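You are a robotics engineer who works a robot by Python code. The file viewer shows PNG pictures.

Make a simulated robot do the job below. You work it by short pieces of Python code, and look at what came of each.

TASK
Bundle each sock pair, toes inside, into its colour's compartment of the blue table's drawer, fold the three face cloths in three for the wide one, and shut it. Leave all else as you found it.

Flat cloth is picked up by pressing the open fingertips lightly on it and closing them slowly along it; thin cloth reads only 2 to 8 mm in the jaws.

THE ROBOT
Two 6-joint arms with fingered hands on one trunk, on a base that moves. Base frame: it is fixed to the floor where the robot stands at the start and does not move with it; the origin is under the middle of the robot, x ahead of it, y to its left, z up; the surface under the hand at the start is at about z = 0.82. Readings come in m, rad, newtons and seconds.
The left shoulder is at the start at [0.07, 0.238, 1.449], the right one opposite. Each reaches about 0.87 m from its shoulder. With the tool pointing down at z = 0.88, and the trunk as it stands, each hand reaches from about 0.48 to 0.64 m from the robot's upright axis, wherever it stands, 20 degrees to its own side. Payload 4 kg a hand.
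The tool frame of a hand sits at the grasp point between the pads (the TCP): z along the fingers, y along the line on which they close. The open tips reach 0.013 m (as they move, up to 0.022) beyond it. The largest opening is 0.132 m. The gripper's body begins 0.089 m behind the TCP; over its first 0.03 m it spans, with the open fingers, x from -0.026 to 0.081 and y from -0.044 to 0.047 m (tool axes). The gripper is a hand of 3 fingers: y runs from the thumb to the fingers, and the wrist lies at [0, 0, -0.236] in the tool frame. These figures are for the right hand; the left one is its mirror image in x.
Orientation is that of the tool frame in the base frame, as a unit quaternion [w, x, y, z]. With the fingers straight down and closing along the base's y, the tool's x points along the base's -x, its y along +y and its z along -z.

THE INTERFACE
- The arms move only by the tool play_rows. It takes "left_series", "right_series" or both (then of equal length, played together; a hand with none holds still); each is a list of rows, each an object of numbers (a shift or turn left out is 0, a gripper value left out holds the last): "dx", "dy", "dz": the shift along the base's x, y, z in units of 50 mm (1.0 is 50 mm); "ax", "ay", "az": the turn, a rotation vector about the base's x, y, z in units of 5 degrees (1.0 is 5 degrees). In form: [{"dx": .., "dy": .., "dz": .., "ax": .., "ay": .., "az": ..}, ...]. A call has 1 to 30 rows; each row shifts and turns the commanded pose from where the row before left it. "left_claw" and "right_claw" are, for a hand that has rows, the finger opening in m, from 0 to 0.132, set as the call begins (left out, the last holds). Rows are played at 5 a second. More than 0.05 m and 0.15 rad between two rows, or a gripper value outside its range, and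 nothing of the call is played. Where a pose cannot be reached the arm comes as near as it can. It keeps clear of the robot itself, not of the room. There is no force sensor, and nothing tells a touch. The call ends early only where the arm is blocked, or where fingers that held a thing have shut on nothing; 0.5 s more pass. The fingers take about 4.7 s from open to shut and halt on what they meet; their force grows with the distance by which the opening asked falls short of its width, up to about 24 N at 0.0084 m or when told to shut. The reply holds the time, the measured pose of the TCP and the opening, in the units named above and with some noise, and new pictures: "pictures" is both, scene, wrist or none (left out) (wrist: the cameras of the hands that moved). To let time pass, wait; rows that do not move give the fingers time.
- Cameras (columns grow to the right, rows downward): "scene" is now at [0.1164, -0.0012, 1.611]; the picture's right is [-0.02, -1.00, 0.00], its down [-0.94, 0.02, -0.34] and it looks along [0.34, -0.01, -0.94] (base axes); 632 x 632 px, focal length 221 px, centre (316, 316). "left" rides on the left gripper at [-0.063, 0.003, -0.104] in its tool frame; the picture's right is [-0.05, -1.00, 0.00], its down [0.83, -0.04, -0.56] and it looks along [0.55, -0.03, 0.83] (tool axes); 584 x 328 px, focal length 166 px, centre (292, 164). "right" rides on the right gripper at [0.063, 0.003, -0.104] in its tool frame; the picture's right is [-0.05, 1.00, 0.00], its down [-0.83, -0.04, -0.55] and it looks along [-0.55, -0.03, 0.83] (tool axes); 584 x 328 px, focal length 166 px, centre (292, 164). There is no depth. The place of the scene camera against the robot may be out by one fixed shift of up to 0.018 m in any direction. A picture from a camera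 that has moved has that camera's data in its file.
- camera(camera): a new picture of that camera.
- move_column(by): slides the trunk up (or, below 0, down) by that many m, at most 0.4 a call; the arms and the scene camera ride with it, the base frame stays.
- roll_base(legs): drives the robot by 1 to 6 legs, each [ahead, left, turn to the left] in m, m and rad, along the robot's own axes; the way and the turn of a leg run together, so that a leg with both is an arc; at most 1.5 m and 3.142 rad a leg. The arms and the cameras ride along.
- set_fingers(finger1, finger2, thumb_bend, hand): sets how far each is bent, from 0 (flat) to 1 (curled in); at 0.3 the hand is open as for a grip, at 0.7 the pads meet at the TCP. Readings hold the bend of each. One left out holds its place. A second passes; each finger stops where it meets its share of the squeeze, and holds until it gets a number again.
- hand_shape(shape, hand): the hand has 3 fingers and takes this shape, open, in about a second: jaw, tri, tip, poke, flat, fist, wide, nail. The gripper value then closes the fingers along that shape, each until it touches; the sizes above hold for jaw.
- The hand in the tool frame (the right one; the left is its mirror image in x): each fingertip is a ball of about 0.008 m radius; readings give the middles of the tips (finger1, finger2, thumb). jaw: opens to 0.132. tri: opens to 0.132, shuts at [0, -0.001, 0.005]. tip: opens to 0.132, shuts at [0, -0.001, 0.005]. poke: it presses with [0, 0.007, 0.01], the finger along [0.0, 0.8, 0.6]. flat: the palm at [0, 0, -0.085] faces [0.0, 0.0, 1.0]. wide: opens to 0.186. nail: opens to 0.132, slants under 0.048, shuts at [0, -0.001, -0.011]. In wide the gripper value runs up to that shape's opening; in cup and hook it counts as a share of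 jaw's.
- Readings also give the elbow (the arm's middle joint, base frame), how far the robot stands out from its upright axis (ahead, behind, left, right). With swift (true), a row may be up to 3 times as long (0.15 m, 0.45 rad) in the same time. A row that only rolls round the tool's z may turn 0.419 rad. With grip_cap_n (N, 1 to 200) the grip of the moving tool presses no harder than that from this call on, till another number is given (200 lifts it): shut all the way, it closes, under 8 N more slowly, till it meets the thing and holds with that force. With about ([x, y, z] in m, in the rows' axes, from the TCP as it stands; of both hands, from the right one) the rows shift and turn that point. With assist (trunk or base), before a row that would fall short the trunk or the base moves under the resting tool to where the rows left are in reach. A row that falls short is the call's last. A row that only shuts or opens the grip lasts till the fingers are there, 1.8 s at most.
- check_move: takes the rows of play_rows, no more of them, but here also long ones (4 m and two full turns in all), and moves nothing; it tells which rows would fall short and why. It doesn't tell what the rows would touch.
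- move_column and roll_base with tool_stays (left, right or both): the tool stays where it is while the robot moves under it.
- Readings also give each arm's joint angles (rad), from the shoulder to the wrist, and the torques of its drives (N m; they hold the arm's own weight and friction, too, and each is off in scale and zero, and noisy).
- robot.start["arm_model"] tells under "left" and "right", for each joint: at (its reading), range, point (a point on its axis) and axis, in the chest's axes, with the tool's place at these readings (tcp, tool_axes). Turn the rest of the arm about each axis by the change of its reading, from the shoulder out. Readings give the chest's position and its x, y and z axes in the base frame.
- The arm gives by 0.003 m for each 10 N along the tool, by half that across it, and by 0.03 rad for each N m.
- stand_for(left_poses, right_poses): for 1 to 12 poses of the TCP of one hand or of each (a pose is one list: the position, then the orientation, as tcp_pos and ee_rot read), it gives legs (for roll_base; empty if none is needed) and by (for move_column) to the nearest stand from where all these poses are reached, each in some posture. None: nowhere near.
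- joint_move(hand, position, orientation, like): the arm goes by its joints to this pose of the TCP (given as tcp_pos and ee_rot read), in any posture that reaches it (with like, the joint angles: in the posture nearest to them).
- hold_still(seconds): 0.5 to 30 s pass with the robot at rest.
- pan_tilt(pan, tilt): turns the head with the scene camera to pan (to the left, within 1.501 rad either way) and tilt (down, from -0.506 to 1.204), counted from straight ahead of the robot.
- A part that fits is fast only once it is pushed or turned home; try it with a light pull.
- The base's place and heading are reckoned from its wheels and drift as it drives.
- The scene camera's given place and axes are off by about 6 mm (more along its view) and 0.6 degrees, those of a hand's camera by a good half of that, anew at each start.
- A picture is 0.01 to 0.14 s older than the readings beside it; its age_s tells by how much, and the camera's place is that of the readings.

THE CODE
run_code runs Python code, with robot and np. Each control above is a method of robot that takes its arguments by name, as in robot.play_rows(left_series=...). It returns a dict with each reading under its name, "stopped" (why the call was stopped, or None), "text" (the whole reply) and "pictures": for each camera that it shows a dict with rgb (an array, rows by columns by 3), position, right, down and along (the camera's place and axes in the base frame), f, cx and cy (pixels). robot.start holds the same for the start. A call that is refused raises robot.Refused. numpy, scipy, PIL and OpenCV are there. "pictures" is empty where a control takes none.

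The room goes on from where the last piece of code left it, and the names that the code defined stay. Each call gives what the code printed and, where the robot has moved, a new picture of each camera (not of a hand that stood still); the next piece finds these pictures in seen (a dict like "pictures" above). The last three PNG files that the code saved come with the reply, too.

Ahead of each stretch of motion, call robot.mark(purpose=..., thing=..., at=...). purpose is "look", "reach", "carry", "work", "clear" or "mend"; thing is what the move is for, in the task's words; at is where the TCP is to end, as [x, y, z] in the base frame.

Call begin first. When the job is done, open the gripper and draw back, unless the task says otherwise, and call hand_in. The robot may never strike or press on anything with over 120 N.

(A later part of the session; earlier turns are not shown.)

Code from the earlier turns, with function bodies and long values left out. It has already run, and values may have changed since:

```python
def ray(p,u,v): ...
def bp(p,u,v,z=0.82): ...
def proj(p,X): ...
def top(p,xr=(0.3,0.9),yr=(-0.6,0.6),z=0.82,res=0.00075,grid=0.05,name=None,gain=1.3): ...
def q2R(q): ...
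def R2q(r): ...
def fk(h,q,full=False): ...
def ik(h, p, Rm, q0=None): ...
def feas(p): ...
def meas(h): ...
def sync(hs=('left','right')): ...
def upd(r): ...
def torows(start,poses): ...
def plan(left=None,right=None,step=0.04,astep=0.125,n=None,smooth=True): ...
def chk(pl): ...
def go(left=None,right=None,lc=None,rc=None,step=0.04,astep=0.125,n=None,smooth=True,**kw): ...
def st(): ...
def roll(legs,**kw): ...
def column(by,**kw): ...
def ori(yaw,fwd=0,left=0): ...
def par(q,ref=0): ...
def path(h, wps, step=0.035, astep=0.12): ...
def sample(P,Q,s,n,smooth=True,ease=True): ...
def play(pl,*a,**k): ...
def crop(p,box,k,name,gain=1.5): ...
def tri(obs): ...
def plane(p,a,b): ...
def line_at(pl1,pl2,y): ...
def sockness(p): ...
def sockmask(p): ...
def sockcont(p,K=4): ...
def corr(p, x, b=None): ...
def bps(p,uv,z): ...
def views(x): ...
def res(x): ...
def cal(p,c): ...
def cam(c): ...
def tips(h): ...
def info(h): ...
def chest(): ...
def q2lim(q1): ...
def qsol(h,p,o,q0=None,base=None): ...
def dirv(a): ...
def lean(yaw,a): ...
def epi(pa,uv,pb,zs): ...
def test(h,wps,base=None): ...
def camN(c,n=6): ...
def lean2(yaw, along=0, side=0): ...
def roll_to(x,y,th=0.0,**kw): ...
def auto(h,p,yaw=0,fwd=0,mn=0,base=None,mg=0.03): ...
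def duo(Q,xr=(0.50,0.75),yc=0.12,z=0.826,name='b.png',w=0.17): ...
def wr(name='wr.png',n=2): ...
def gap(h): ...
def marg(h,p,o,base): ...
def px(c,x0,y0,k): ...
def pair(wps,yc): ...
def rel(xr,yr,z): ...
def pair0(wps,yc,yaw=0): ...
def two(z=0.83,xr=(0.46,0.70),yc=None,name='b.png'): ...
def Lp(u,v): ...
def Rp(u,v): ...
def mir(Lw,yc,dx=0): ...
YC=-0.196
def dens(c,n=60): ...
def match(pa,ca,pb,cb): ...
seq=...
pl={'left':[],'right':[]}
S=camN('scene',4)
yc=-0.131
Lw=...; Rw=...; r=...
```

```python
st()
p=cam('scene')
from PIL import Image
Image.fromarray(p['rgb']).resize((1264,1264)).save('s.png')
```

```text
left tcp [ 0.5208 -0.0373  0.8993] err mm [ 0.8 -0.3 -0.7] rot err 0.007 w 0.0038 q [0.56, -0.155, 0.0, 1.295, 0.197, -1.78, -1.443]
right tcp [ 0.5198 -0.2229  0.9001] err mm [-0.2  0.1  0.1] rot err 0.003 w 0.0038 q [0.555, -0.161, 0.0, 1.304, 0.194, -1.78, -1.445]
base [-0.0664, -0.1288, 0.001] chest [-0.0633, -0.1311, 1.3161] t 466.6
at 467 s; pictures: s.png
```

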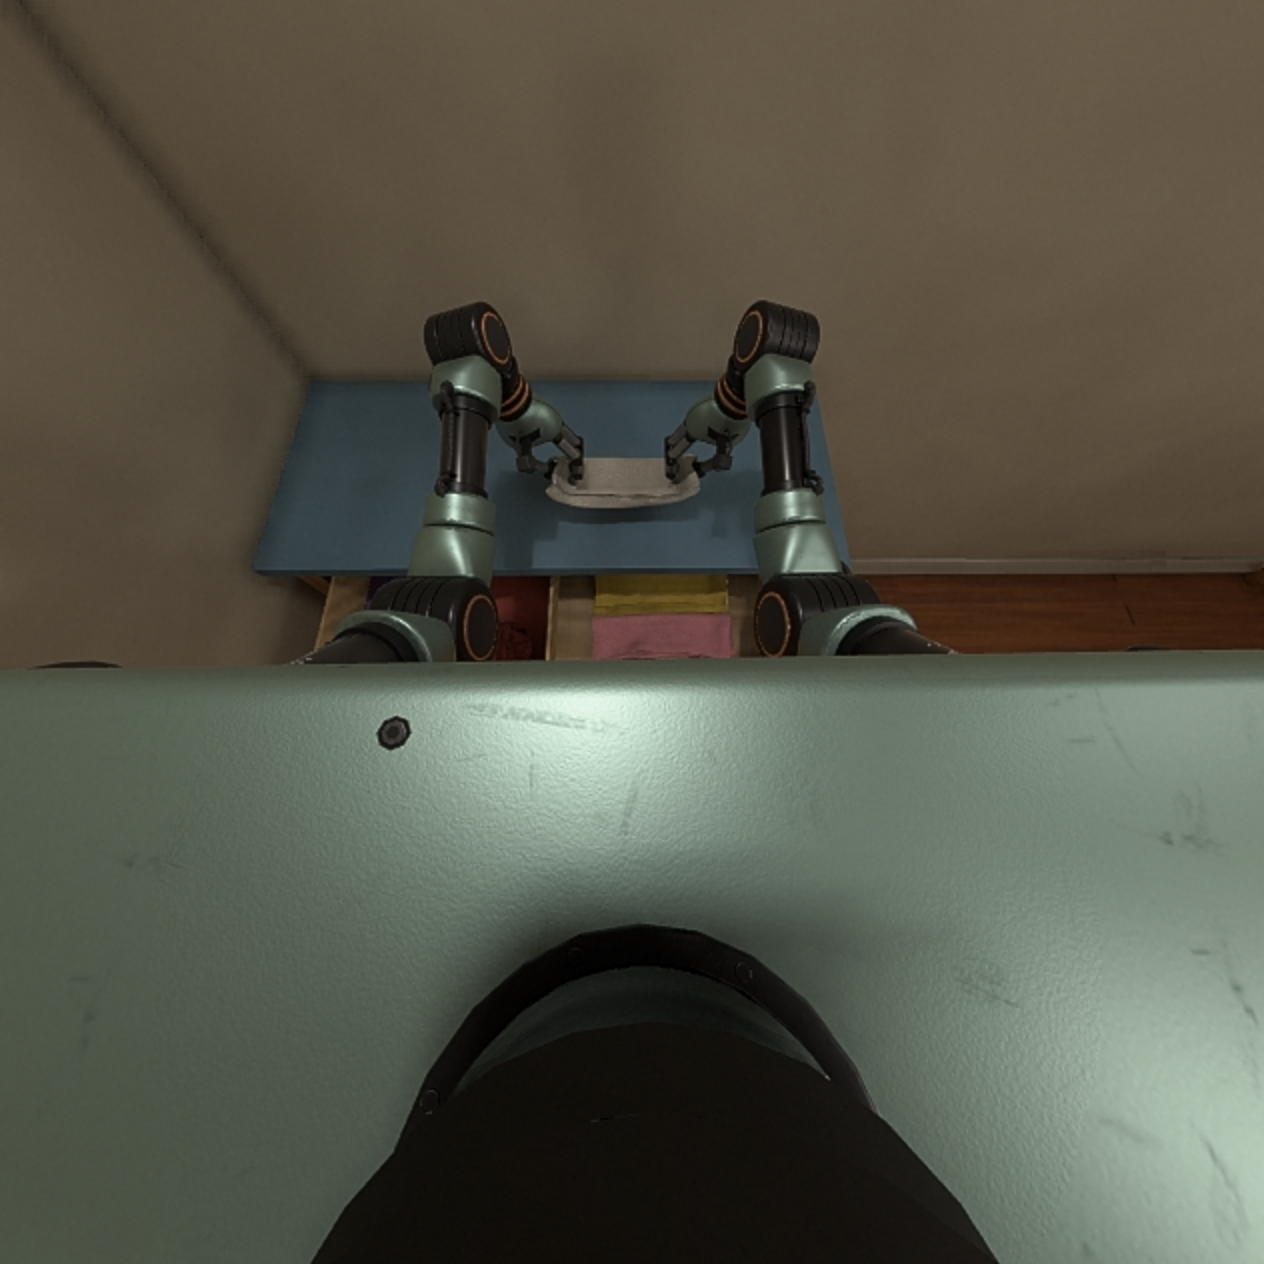

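```python
for bx in (-0.37,-0.385,-0.40):
  for cz in (1.316,1.27):
    for (hs,z,fw,inw) in [(0.093,0.82,3,19),(0.093,0.745,3,16),(0.093,0.72,3,14),(0.093,0.72,0,14),(0.093,0.72,6,14),(0.093,0.72,9,14),(0.110,0.7225,3,9),(0.110,0.7225,6,9)]:
        kw=pair([(0.208,hs,z,fw,inw)],YC)
        pL,oL=kw['left'][0]; 
        m=marg('left',pL,oL,(bx,-0.195,0,cz))
        Rm=ori(*oL); Rm=Rm.as_matrix() if hasattr(Rm,'as_matrix') else Rm
        c1=np.array(pL)+Rm@np.array([-0.081,0.0,-0.089]); c2=np.array(pL)+Rm@np.array([-0.081,-0.03,-0.089])
        print(bx,cz,hs,z,fw,inw,np.round(m,3),c1.round(3),c2.round(3))
```

```text
-0.37 1.316 0.093 0.82 3 19 [ 0.081  1.12  -1.56   0.   ] [ 0.123 -0.075  0.9  ] [ 0.123 -0.046  0.89 ]
-0.37 1.316 0.093 0.745 3 16 [ 0.098  0.79  -1.29   0.   ] [ 0.123 -0.079  0.826] [ 0.123 -0.05   0.818]
-0.37 1.316 0.093 0.72 3 14 [ 0.104  0.62  -1.18   0.   ] [ 0.122 -0.082  0.802] [ 0.123 -0.053  0.795]
-0.37 1.316 0.093 0.72 0 14 [ 0.14  0.45 -1.15  0.  ] [ 0.127 -0.081  0.806] [ 0.127 -0.052  0.799]
-0.37 1.316 0.093 0.72 6 14 [ 0.085  0.74  -1.17   0.   ] [ 0.118 -0.083  0.797] [ 0.119 -0.053  0.79 ]
-0.37 1.316 0.093 0.72 9 14 [ 0.054  0.83  -1.15   0.   ] [ 0.114 -0.083  0.793] [ 0.115 -0.054  0.785]
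-0.37 1.316 0.11 0.7225 3 9 [ 0.088  0.67  -1.21   0.   ] [ 0.122 -0.072  0.806] [ 0.123 -0.043  0.801]
-0.37 1.316 0.11 0.7225 6 9 [ 0.071  0.78  -1.2    0.   ] [ 0.118 -0.073  0.801] [ 0.118 -0.043  0.797]
-0.37 1.27 0.093 0.82 3 19 [ 0.071  1.25  -1.69   0.   ] [ 0.123 -0.075  0.9  ] [ 0.123 -0.046  0.89 ]
-0.37 1.27 0.093 0.745 3 16 [ 0.064  1.02  -1.47   0.   ] [ 0.123 -0.079  0.826] [ 0.123 -0.05   0.818]
-0.37 1.27 0.093 0.72 3 14 [ 0.061  0.91  -1.38   0.   ] [ 0.122 -0.082  0.802] [ 0.123 -0.053  0.795]
-0.37 1.27 0.093 0.72 0 14 [ 0.088  0.81  -1.4    0.   ] [ 0.127 -0.081  0.806] [ 0.127 -0.052  0.799]
-0.37 1.27 0.093 0.72 6 14 [ 0.04  0.99 -1.36  0.  ] [ 0.118 -0.083  0.797] [ 0.119 -0.053  0.79 ]
-0.37 1.27 0.093 0.72 9 14 [ 0.017  1.06  -1.33   0.   ] [ 0.114 -0.083  0.793] [ 0.115 -0.054  0.785]
-0.37 1.27 0.11 0.7225 3 9 [ 0.058  0.93  -1.41   0.   ] [ 0.122 -0.072  0.806] [ 0.123 -0.043  0.801]
-0.37 1.27 0.11 0.7225 6 9 [ 0.03  1.01 -1.39  0.  ] [ 0.118 -0.073  0.801] [ 0.118 -0.043  0.797]
-0.385 1.316 0.093 0.82 3 19 [ 0.1   1.02 -1.52  0.  ] [ 0.123 -0.075  0.9  ] [ 0.123 -0.046  0.89 ]
-0.385 1.316 0.093 0.745 3 16 [ 0.121  0.65  -1.24   0.   ] [ 0.123 -0.079  0.826] [ 0.123 -0.05   0.818]
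-0.385 1.316 0.093 0.72 3 14 [ 0.146  0.38  -1.07   0.   ] [ 0.122 -0.082  0.802] [ 0.123 -0.053  0.795]
-0.385 1.316 0.093 0.72 0 14 [ 0.16   0.19  -1.02   0.005] [ 0.127 -0.081  0.806] [ 0.127 -0.052  0.799]
-0.385 1.316 0.093 0.72 6 14 [ 0.109  0.58  -1.11   0.   ] [ 0.118 -0.083  0.797] [ 0.119 -0.053  0.79 ]
-0.385 1.316 0.093 0.72 9 14 [ 0.09  0.7  -1.1   0.  ] [ 0.114 -0.083  0.793] [ 0.115 -0.054  0.785]
-0.385 1.316 0.11 0.7225 3 9 [ 0.13  0.47 -1.13  0.  ] [ 0.122 -0.072  0.806] [ 0.123 -0.043  0.801]
-0.385 1.316 0.11 0.7225 6 9 [ 0.094  0.63  -1.15   0.   ] [ 0.118 -0.073  0.801] [ 0.118 -0.043  0.797]
-0.385 1.27 0.093 0.82 3 19 [ 0.09  1.17 -1.66  0.  ] [ 0.123 -0.075  0.9  ] [ 0.123 -0.046  0.89 ]
-0.385 1.27 0.093 0.745 3 16 [ 0.093  0.91  -1.43   0.   ] [ 0.123 -0.079  0.826] [ 0.123 -0.05   0.818]
-0.385 1.27 0.093 0.72 3 14 [ 0.091  0.79  -1.33   0.   ] [ 0.122 -0.082  0.802] [ 0.123 -0.053  0.795]
-0.385 1.27 0.093 0.72 0 14 [ 0.119  0.67  -1.34   0.   ] [ 0.127 -0.081  0.806] [ 0.127 -0.052  0.799]
-0.385 1.27 0.093 0.72 6 14 [ 0.075  0.88  -1.32   0.   ] [ 0.118 -0.083  0.797] [ 0.119 -0.053  0.79 ]
-0.385 1.27 0.093 0.72 9 14 [ 0.047  0.96  -1.29   0.   ] [ 0.114 -0.083  0.793] [ 0.115 -0.054  0.785]
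-0.385 1.27 0.11 0.7225 3 9 [ 0.081  0.82  -1.37   0.   ] [ 0.122 -0.072  0.806] [ 0.123 -0.043  0.801]
-0.385 1.27 0.11 0.7225 6 9 [ 0.065  0.91  -1.35   0.   ] [ 0.118 -0.073  0.801] [ 0.118 -0.043  0.797]
-0.4 1.316 0.093 0.82 3 19 [ 0.126  0.91  -1.48   0.   ] [ 0.123 -0.075  0.9  ] [ 0.123 -0.046  0.89 ]
-0.4 1.316 0.093 0.745 3 16 [ 0.159  0.43  -1.14   0.   ] [ 0.123 -0.079  0.826] [ 0.123 -0.05   0.818]
-0.4 1.316 0.093 0.72 3 14 [ 0.16   0.19  -0.96   0.007] [ 0.122 -0.082  0.802] [ 0.123 -0.053  0.795]
-0.4 1.316 0.093 0.72 0 14 [ 0.162  0.19  -0.99   0.014] [ 0.127 -0.081  0.806] [ 0.127 -0.052  0.799]
-0.4 1.316 0.093 0.72 6 14 [ 0.156  0.23  -0.94   0.   ] [ 0.118 -0.083  0.797] [ 0.119 -0.053  0.79 ]
-0.4 1.316 0.093 0.72 9 14 [ 0.117  0.52  -1.03   0.   ] [ 0.114 -0.083  0.793] [ 0.115 -0.054  0.785]
-0.4 1.316 0.11 0.7225 3 9 [ 0.162  0.19  -0.98   0.004] [ 0.122 -0.072  0.806] [ 0.123 -0.043  0.801]
-0.4 1.316 0.11 0.7225 6 9 [ 0.134  0.4   -1.04   0.   ] [ 0.118 -0.073  0.801] [ 0.118 -0.043  0.797]
-0.4 1.27 0.093 0.82 3 19 [ 0.116  1.07  -1.62   0.   ] [ 0.123 -0.075  0.9  ] [ 0.123 -0.046  0.89 ]
-0.4 1.27 0.093 0.745 3 16 [ 0.124  0.79  -1.38   0.   ] [ 0.123 -0.079  0.826] [ 0.123 -0.05   0.818]
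-0.4 1.27 0.093 0.72 3 14 [ 0.125  0.63  -1.27   0.   ] [ 0.122 -0.082  0.802] [ 0.123 -0.053  0.795]
-0.4 1.27 0.093 0.72 0 14 [ 0.152  0.45  -1.24   0.   ] [ 0.127 -0.081  0.806] [ 0.127 -0.052  0.799]
-0.4 1.27 0.093 0.72 6 14 [ 0.096  0.75  -1.27   0.   ] [ 0.118 -0.083  0.797] [ 0.119 -0.053  0.79 ]
-0.4 1.27 0.093 0.72 9 14 [ 0.08  0.85 -1.25  0.  ] [ 0.114 -0.083  0.793] [ 0.115 -0.054  0.785]
-0.4 1.27 0.11 0.7225 3 9 [ 0.112  0.67  -1.31   0.   ] [ 0.122 -0.072  0.806] [ 0.123 -0.043  0.801]
-0.4 1.27 0.11 0.7225 6 9 [ 0.094  0.79  -1.3    0.   ] [ 0.118 -0.073  0.801] [ 0.118 -0.043  0.797]
at 467 s; pictures: none, as the robot has not moved
```

```python
robot.mark(purpose='carry',thing='white face cloth',at=[0.208,-0.103,0.72])
r=roll_to(-0.370,-0.195,0.0)
st()
PL,PR=wr('w.png',3)
```

```text
left tcp [ 0.232  -0.1035  0.8999] err mm [0. 0. 0.] rot err 0.0 w 0.0038 q [0.555, -0.155, 0.0, 1.304, 0.197, -1.778, -1.445]
right tcp [ 0.2311 -0.2892  0.8998] err mm [0. 0. 0.] rot err 0.0 w 0.0038 q [0.555, -0.161, 0.0, 1.302, 0.194, -1.78, -1.447]
base [-0.3548, -0.1997, -0.002] chest [-0.352, -0.1973, 1.3162] t 469.2
at 469 s; pictures: scene, right, left, w.png
```

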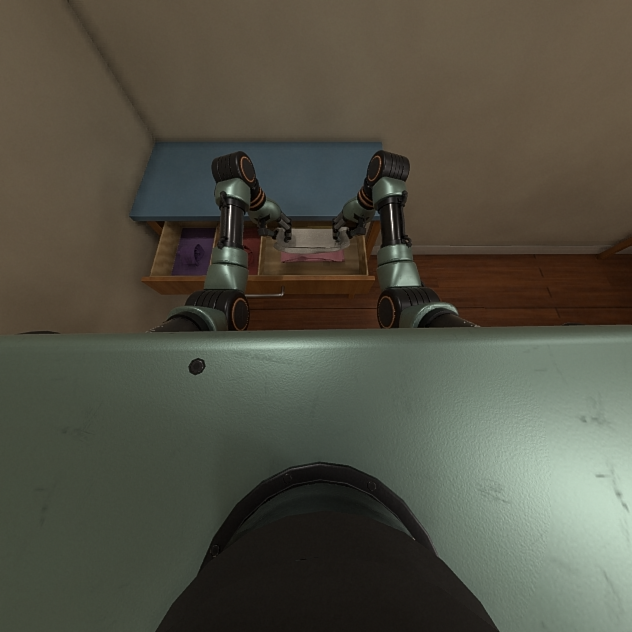

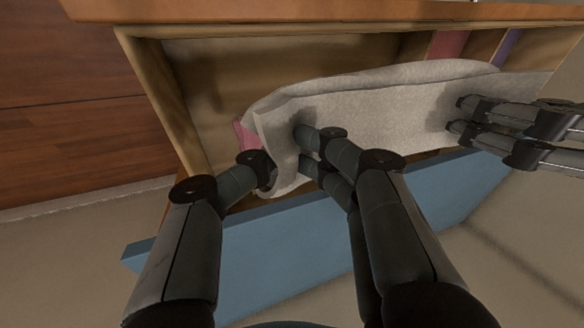

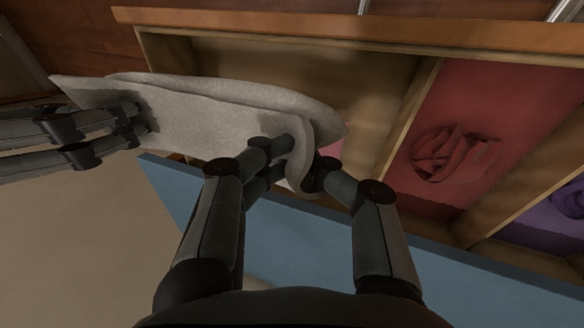

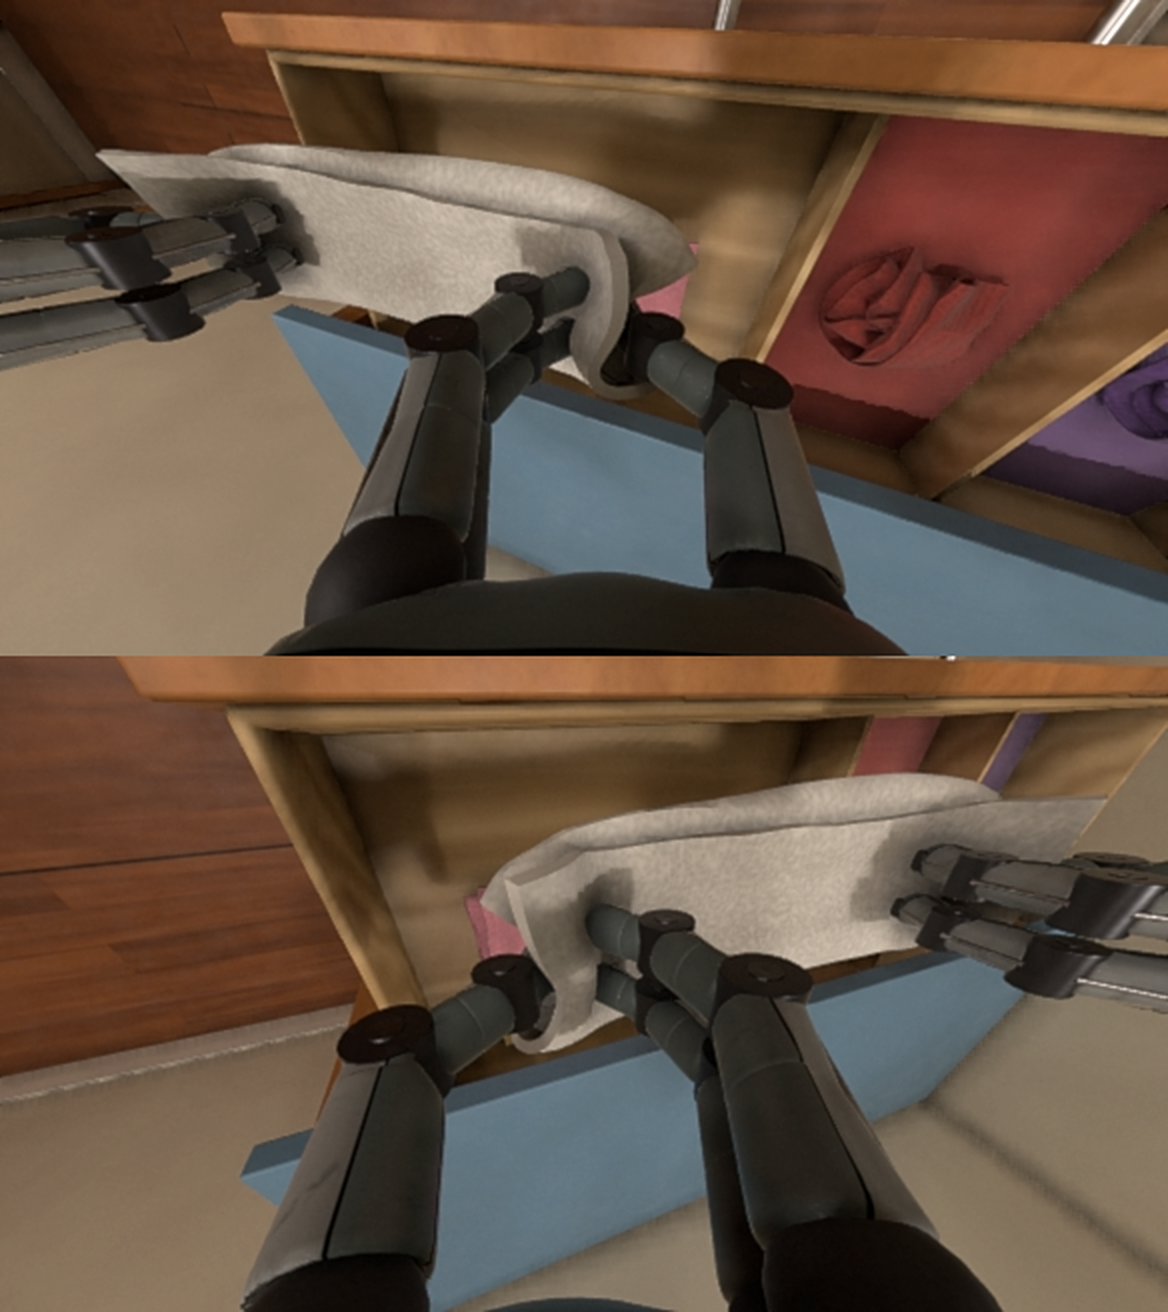

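```python
print('inner top corner R', tri([(PL,136,27),(PR,116,28)]))
print('panel top corner R', tri([(PL,119,22),(PR,76,21)]))
print('div front top', tri([(PL,441,58),(PR,434,30)]))
print('floor corner R', tri([(PL,192,38),(PR,163,41)]), bp(PR,163,41,0.688))
print('floor corner div', bp(PL,420,56,0.688), bp(PR,402,33,0.688))
print('pink corner R', bp(PR,233,120,0.70), 'L', bp(PL,348,122,0.70))
S=camN('scene',3)
top(S,xr=(0.05,0.45),yr=(-0.45,0.1),z=0.70,res=0.0006,name='a.png')
top(PL,xr=(0.1,0.35),yr=(-0.42,0.05),z=0.785,res=0.0005,name='b.png')
top(PR,xr=(0.1,0.35),yr=(-0.42,0.05),z=0.785,res=0.0005,name='c.png')
```

```text
inner top corner R (array([ 0.1518, -0.3981,  0.7752]), [[-1.7, -3.5], [1.2, 2.1]])
panel top corner R (array([ 0.1476, -0.4177,  0.7832]), [[-1.8, -3.3], [1.4, 2.0]])
div front top (array([0.1662, 0.0087, 0.7445]), [[1.1, -2.5], [-1.2, 4.1]])
floor corner R (array([ 0.1608, -0.3883,  0.6842]), [[-1.1, -3.5], [1.2, 2.5]]) [ 0.1582 -0.3876  0.688 ]
floor corner div [0.1695 0.0021 0.688 ] [0.1621 0.0037 0.688 ]
pink corner R [ 0.269  -0.3286  0.7   ] L [ 0.2718 -0.0679  0.7   ]
at 469 s; pictures: a.png, b.png, c.png
```

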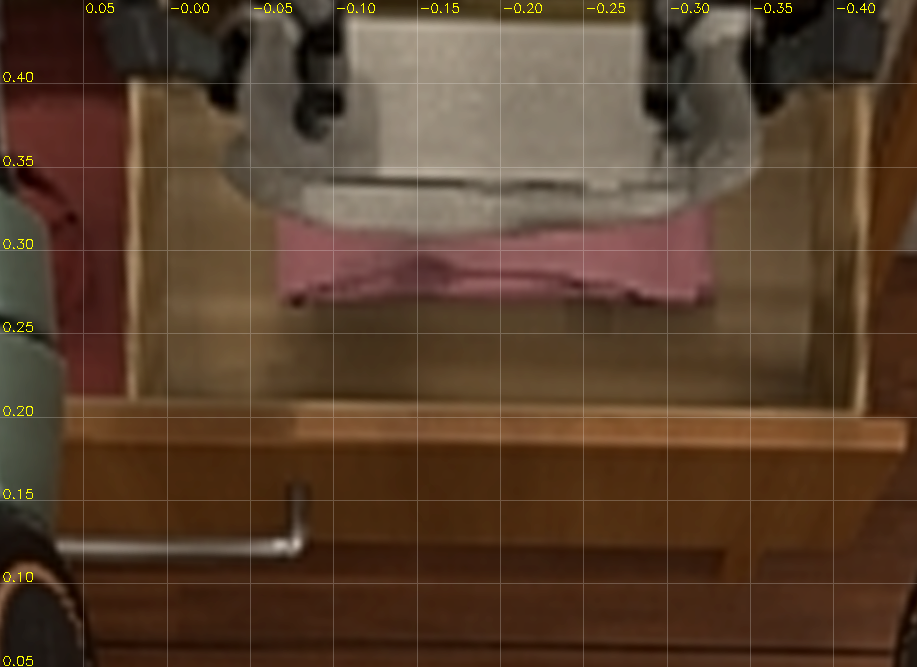

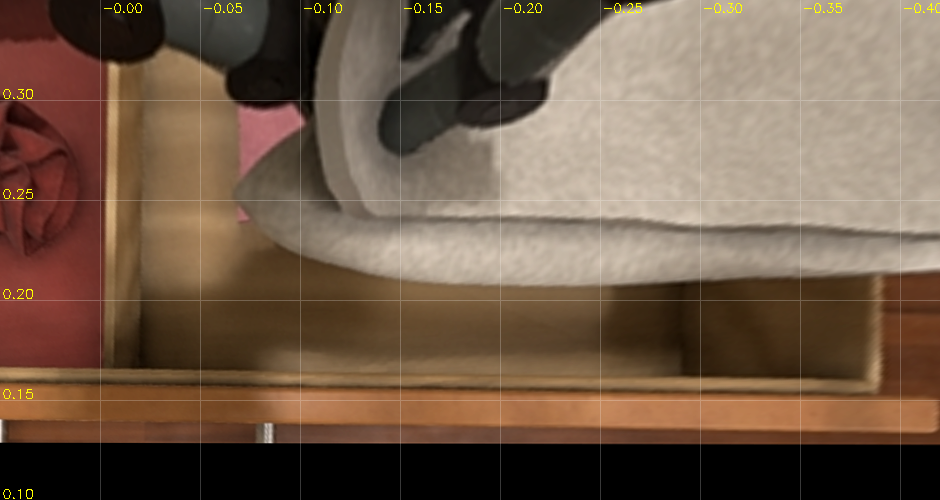

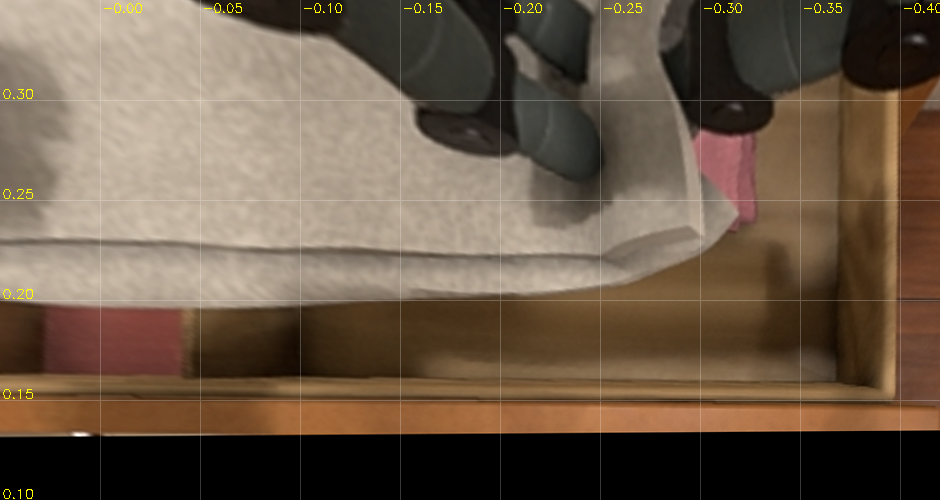

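```python
def pr(wps,yc=YC,dx=0.0015):
    kw=pair(wps,yc)
    kw['left']=[(np.array(p)+[dx,0,0],o) for p,o in kw['left']]
    kw['right']=[(np.array(p)-[dx,0,0],o) for p,o in kw['right']]
    return kw
kw=pr([(0.223,0.093,0.82,3,19),(0.221,0.093,0.75,2,16),(0.219,0.093,0.721,2,14)])
pl=plan(**kw,step=0.03); print(chk(pl))
robot.mark(purpose='carry',thing='white face cloth',at=[0.2205,-0.103,0.721])
r=go(**kw,step=0.03)
st(); print(gap('left'),gap('right'))
PL,PR=wr('w.png',3)
```

```text
True
left tcp [ 0.2208 -0.1035  0.7204] err mm [ 0.3 -0.5 -0.6] rot err 0.004 w 0.0038 q [0.602, -0.148, 0.0, 0.665, 0.127, -1.213, -1.536]
right tcp [ 0.2169 -0.2887  0.7206] err mm [-0.6  0.3 -0.4] rot err 0.003 w 0.0038 q [0.583, -0.154, 0.0, 0.698, 0.12, -1.229, -1.525]
base [-0.3548, -0.1997, -0.002] chest [-0.3516, -0.1973, 1.3162] t 471.2
[0.0198 0.0203] [0.0212 0.021 ]
at 471 s; pictures: scene, right, left, w.png
```

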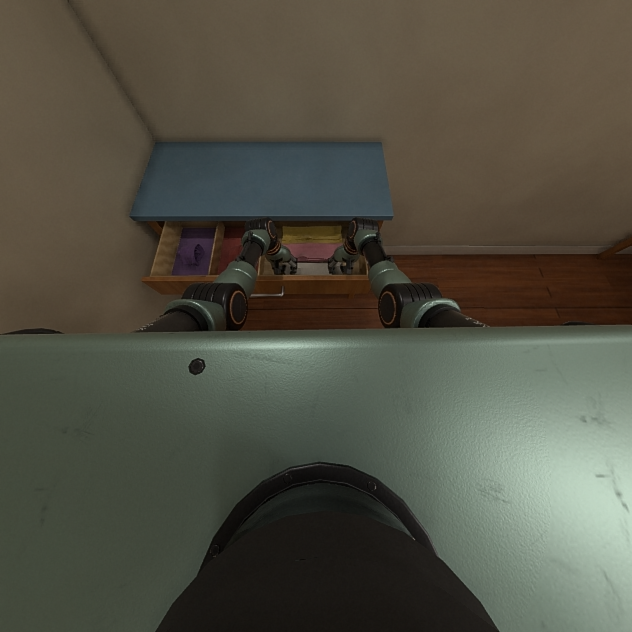

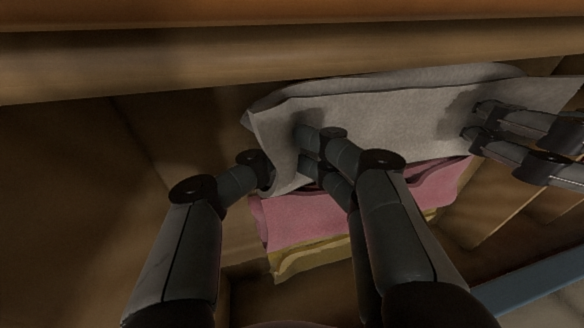

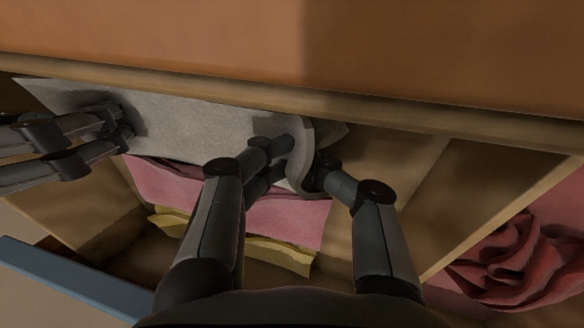

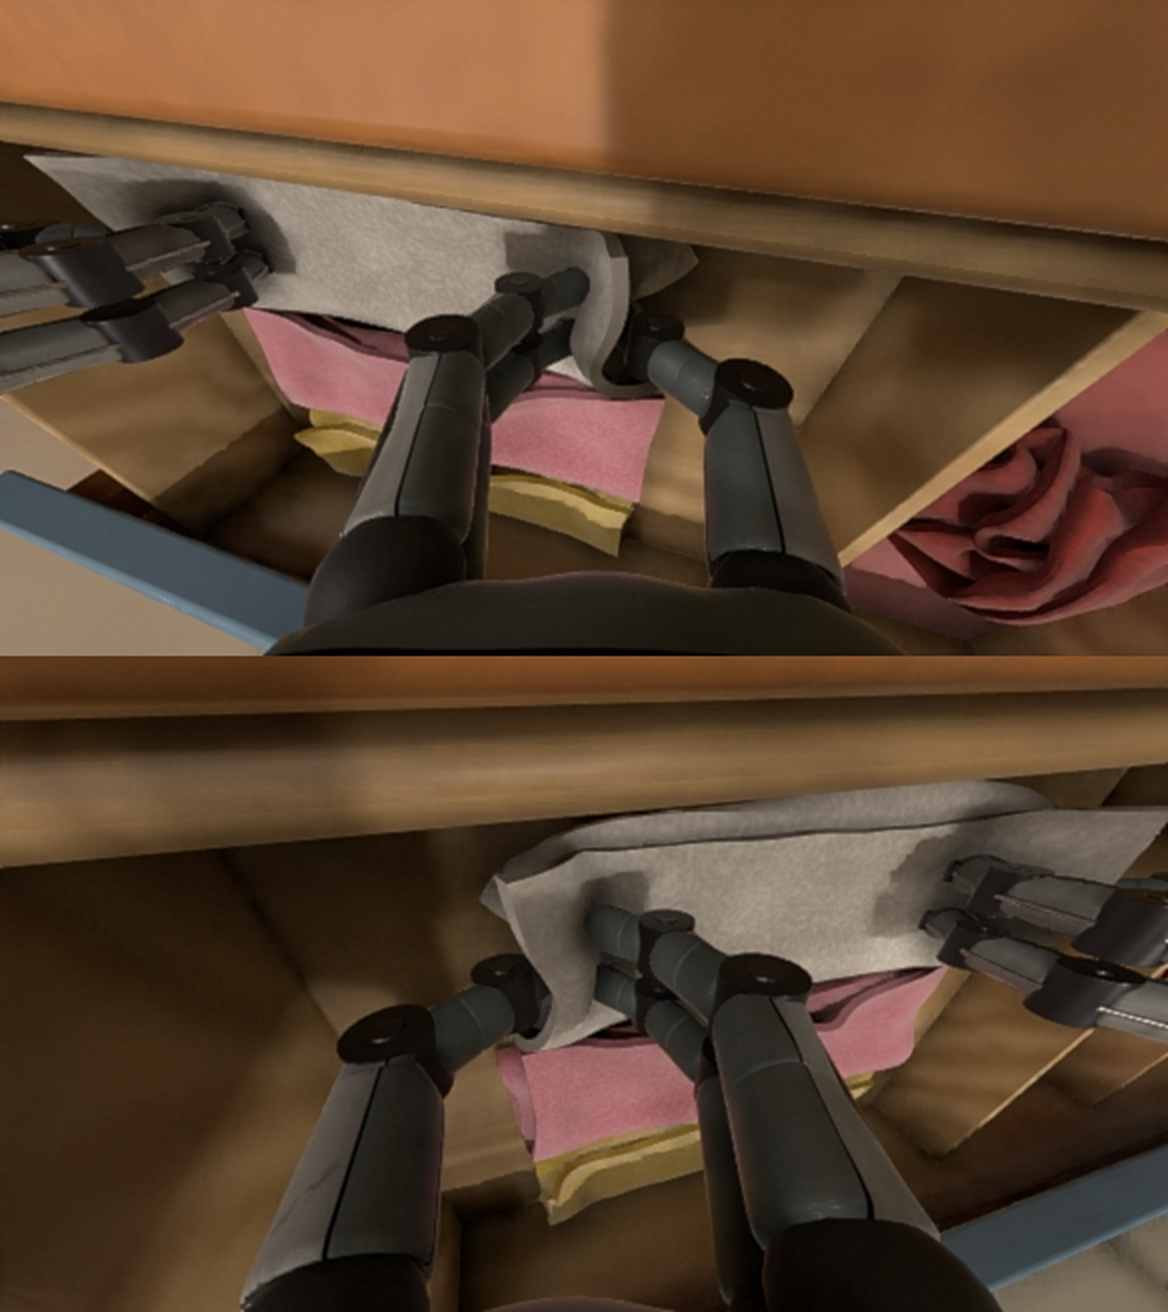

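```python
robot.mark(purpose='clear',thing='white face cloth',at=[0.2205,-0.086,0.7225])
r=go(**pr([(0.219,0.110,0.7225,2,9)]),lc=0.044,rc=0.044,n=8,smooth=False)
st(); print(gap('left'),gap('right'))
PL,PR=wr('w.png',3)
```

```text
left tcp [ 0.221  -0.0859  0.7225] err mm [0.5 0.1 0. ] rot err 0.002 w 0.0452 q [0.599, -0.154, 0.0, 0.689, 0.026, -1.246, -1.497]
right tcp [ 0.2175 -0.3057  0.7222] err mm [ 0.   0.3 -0.3] rot err 0.004 w 0.0456 q [0.583, -0.159, 0.0, 0.714, 0.023, -1.255, -1.491]
base [-0.3548, -0.1997, -0.002] chest [-0.352, -0.1972, 1.3162] t 474.0
[0.0604 0.06  ] [0.0607 0.0611]
at 474 s; pictures: scene, right, left, w.png
```

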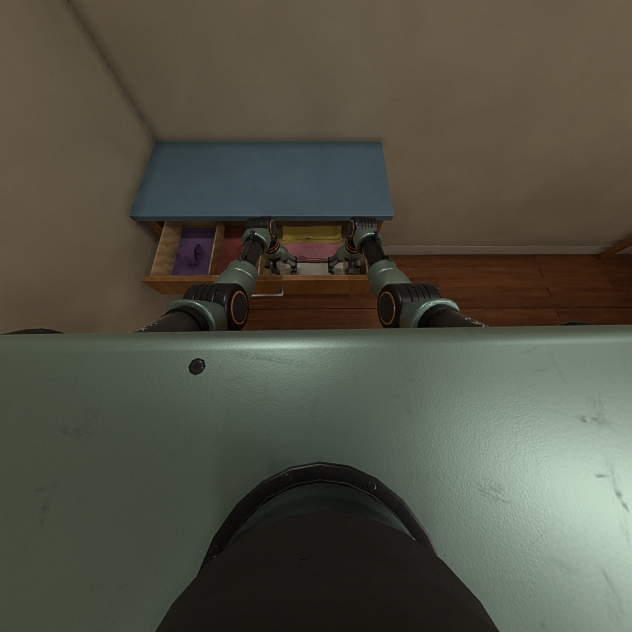

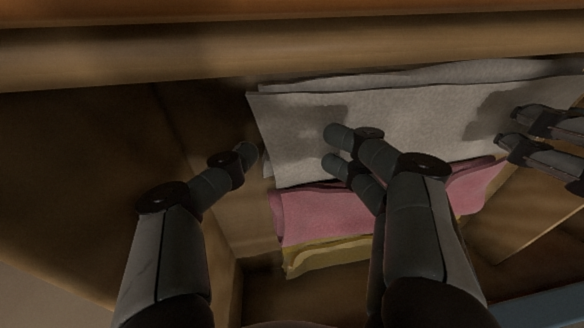

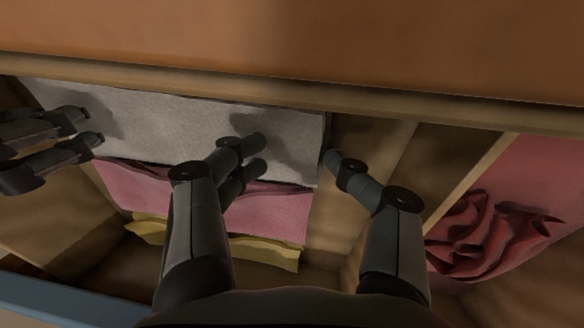

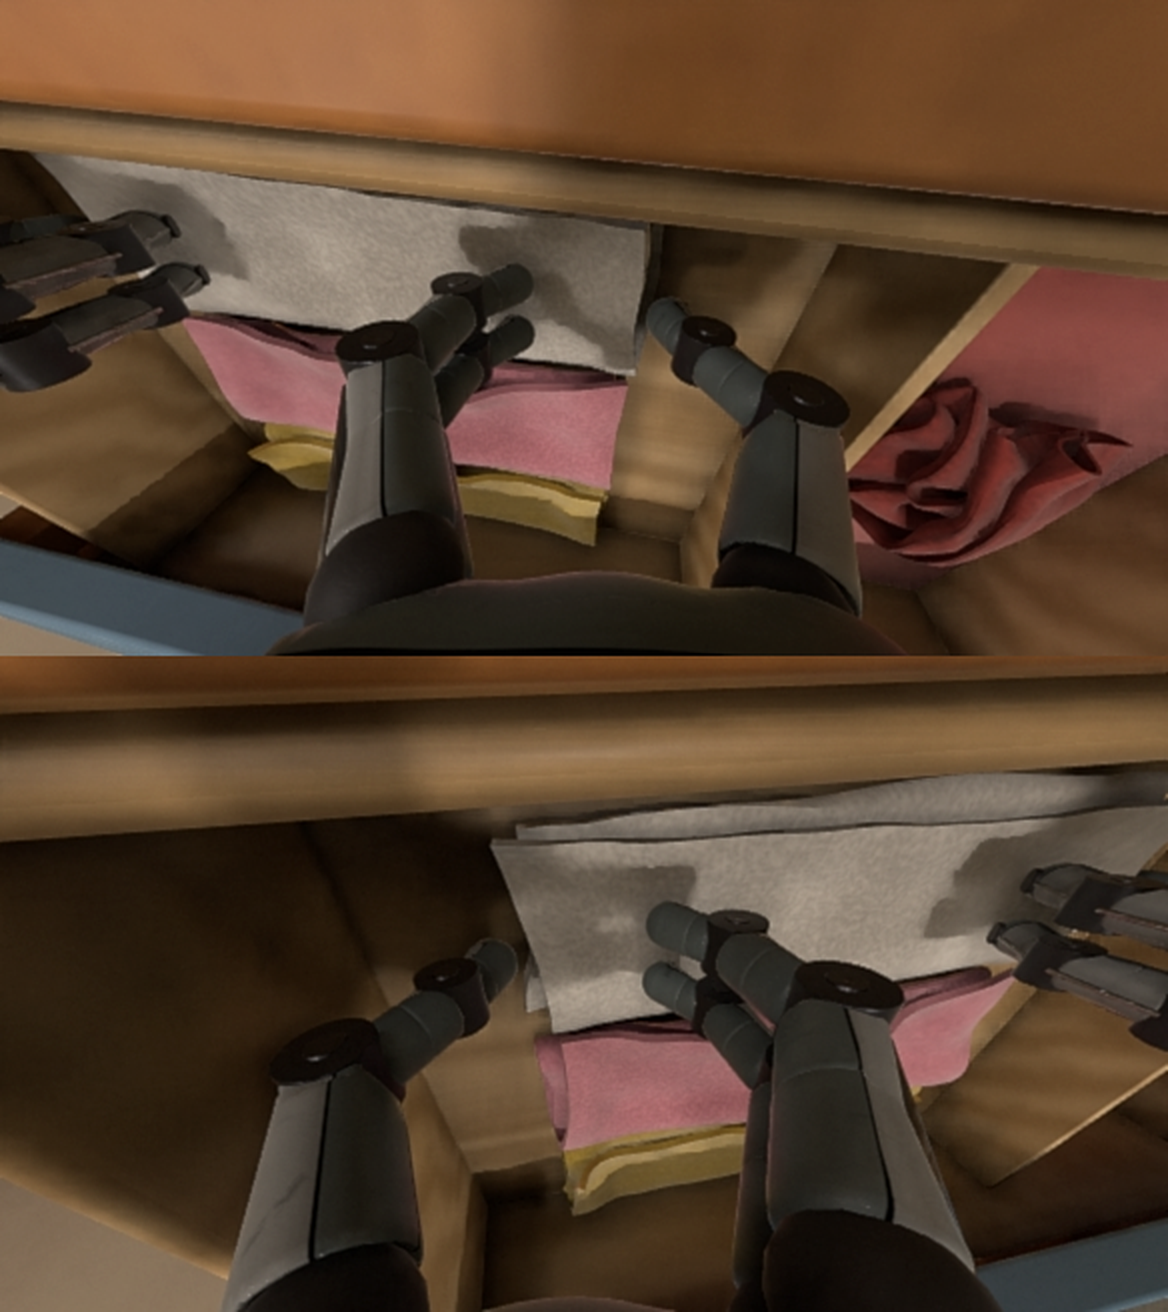

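```python
robot.mark(purpose='clear',thing='white face cloth',at=[0.2205,-0.08,0.87])
kw=pr([(0.220,0.110,0.76,2,10),(0.222,0.116,0.87,2,14)])
print(chk(plan(**kw)))
r=go(**kw,step=0.035)
st()
PL,PR=wr('w.png',3)
S=camN('scene',4)
top(S,xr=(0.1,0.5),yr=(-0.45,0.45),z=0.70,res=0.0007,name='a.png')
```

```text
True
left tcp [ 0.2237 -0.08    0.8699] err mm [ 0.2  0.  -0.1] rot err 0.005 w 0.0452 q [0.522, -0.147, 0.0, 1.281, 0.113, -1.749, -1.478]
right tcp [ 0.2203 -0.3118  0.8695] err mm [-0.2  0.2 -0.5] rot err 0.004 w 0.0456 q [0.517, -0.152, 0.0, 1.288, 0.113, -1.756, -1.478]
base [-0.3548, -0.1997, -0.002] chest [-0.3519, -0.1972, 1.3161] t 476.3
at 476 s; pictures: scene, right, left, w.png, a.png
```

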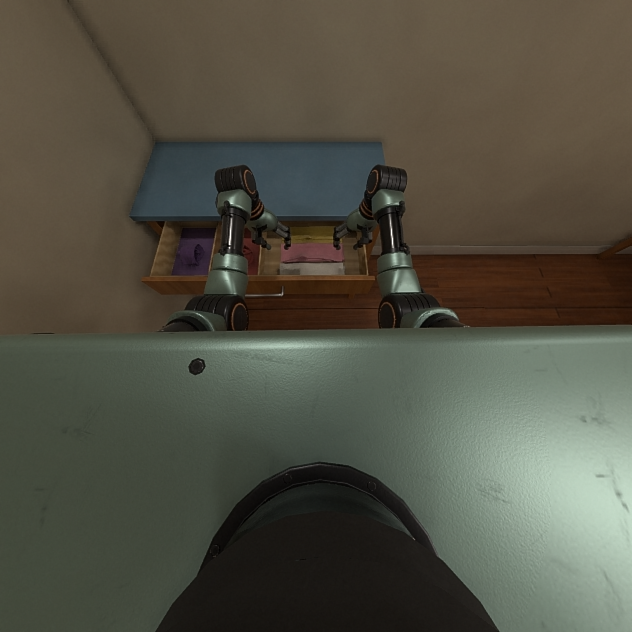

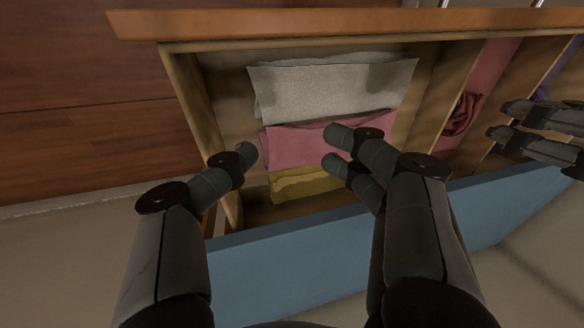

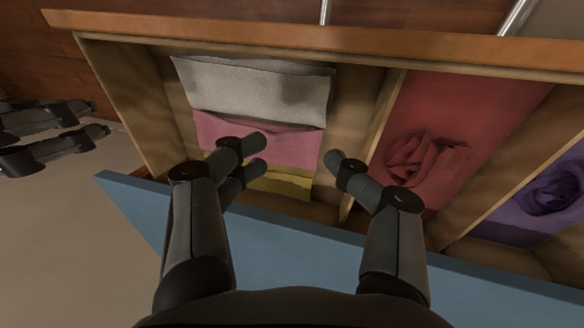

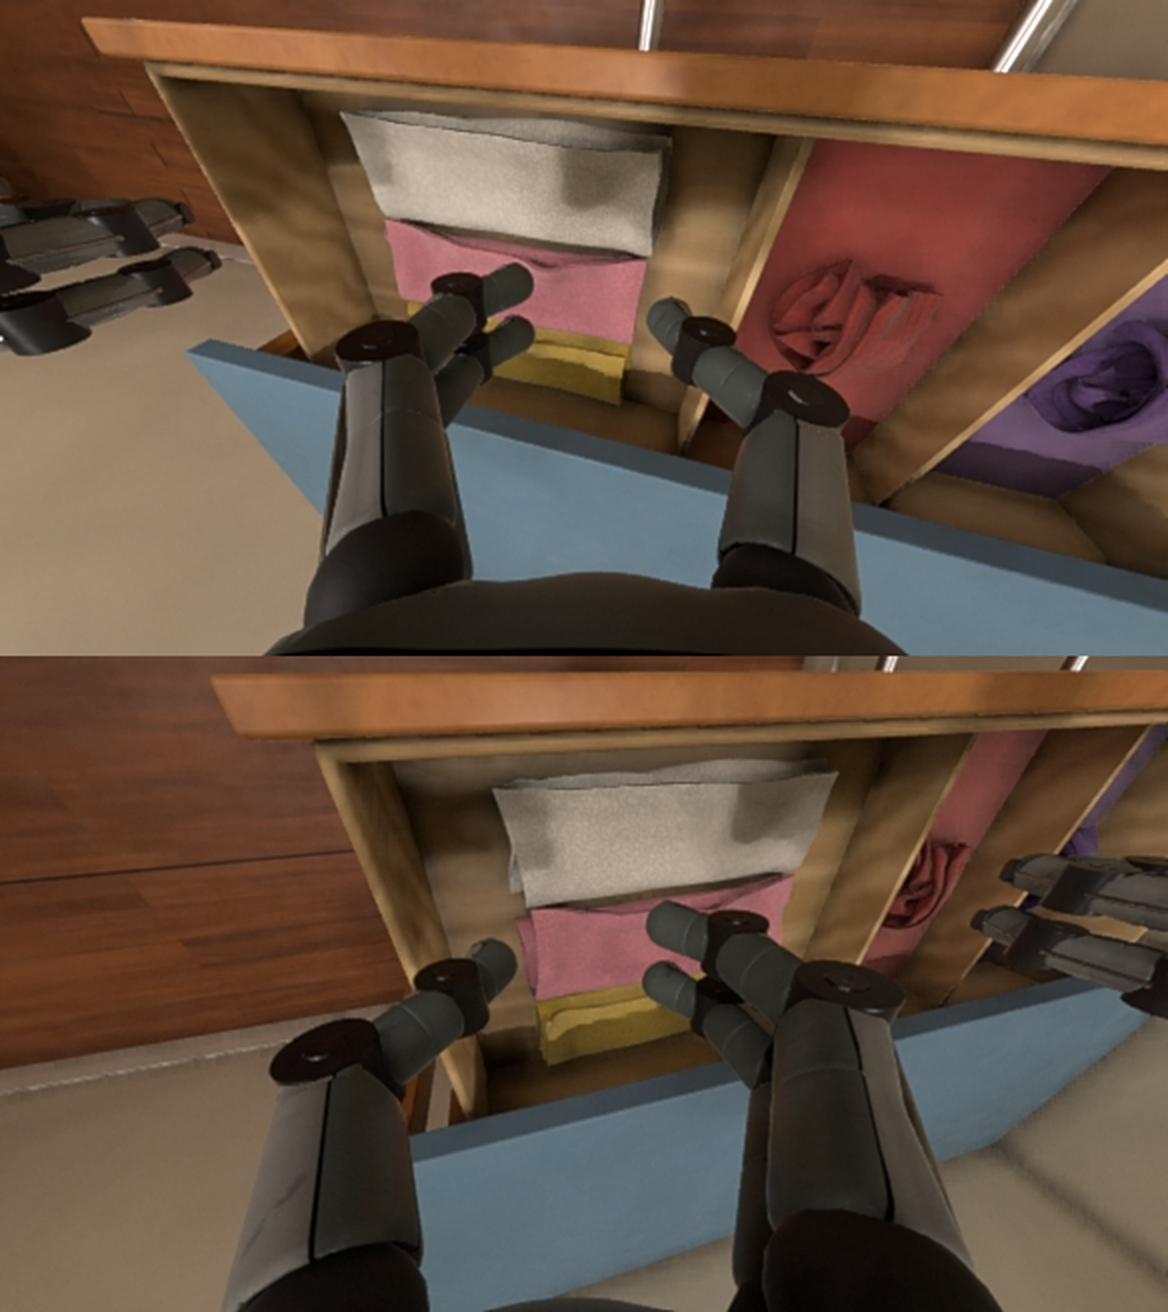

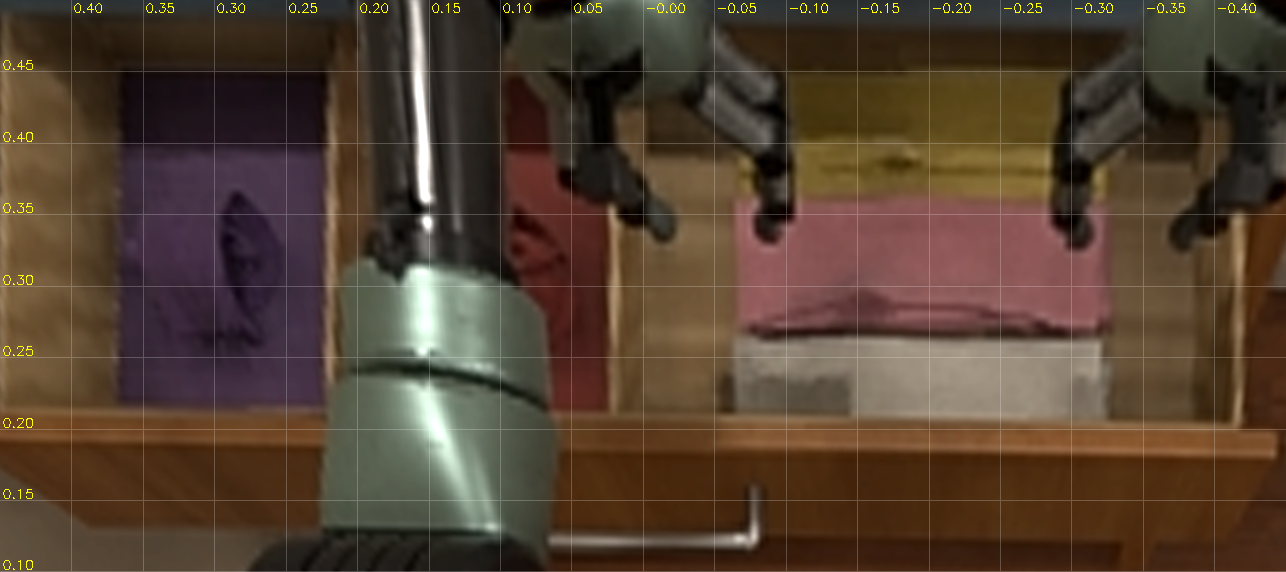

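```python
PL=camN('left',8); PR=camN('right',8)
crop(PL,(360,100,500,220),8,'a.png',1.6)
crop(PL,(484,140,584,240),8,'b.png',2.0)
top(PL,xr=(0.15,0.48),yr=(-0.40,0.40),z=0.705,res=0.0006,name='c.png',gain=1.5)
```

```text
at 476 s; pictures: a.png, b.png, c.png
```

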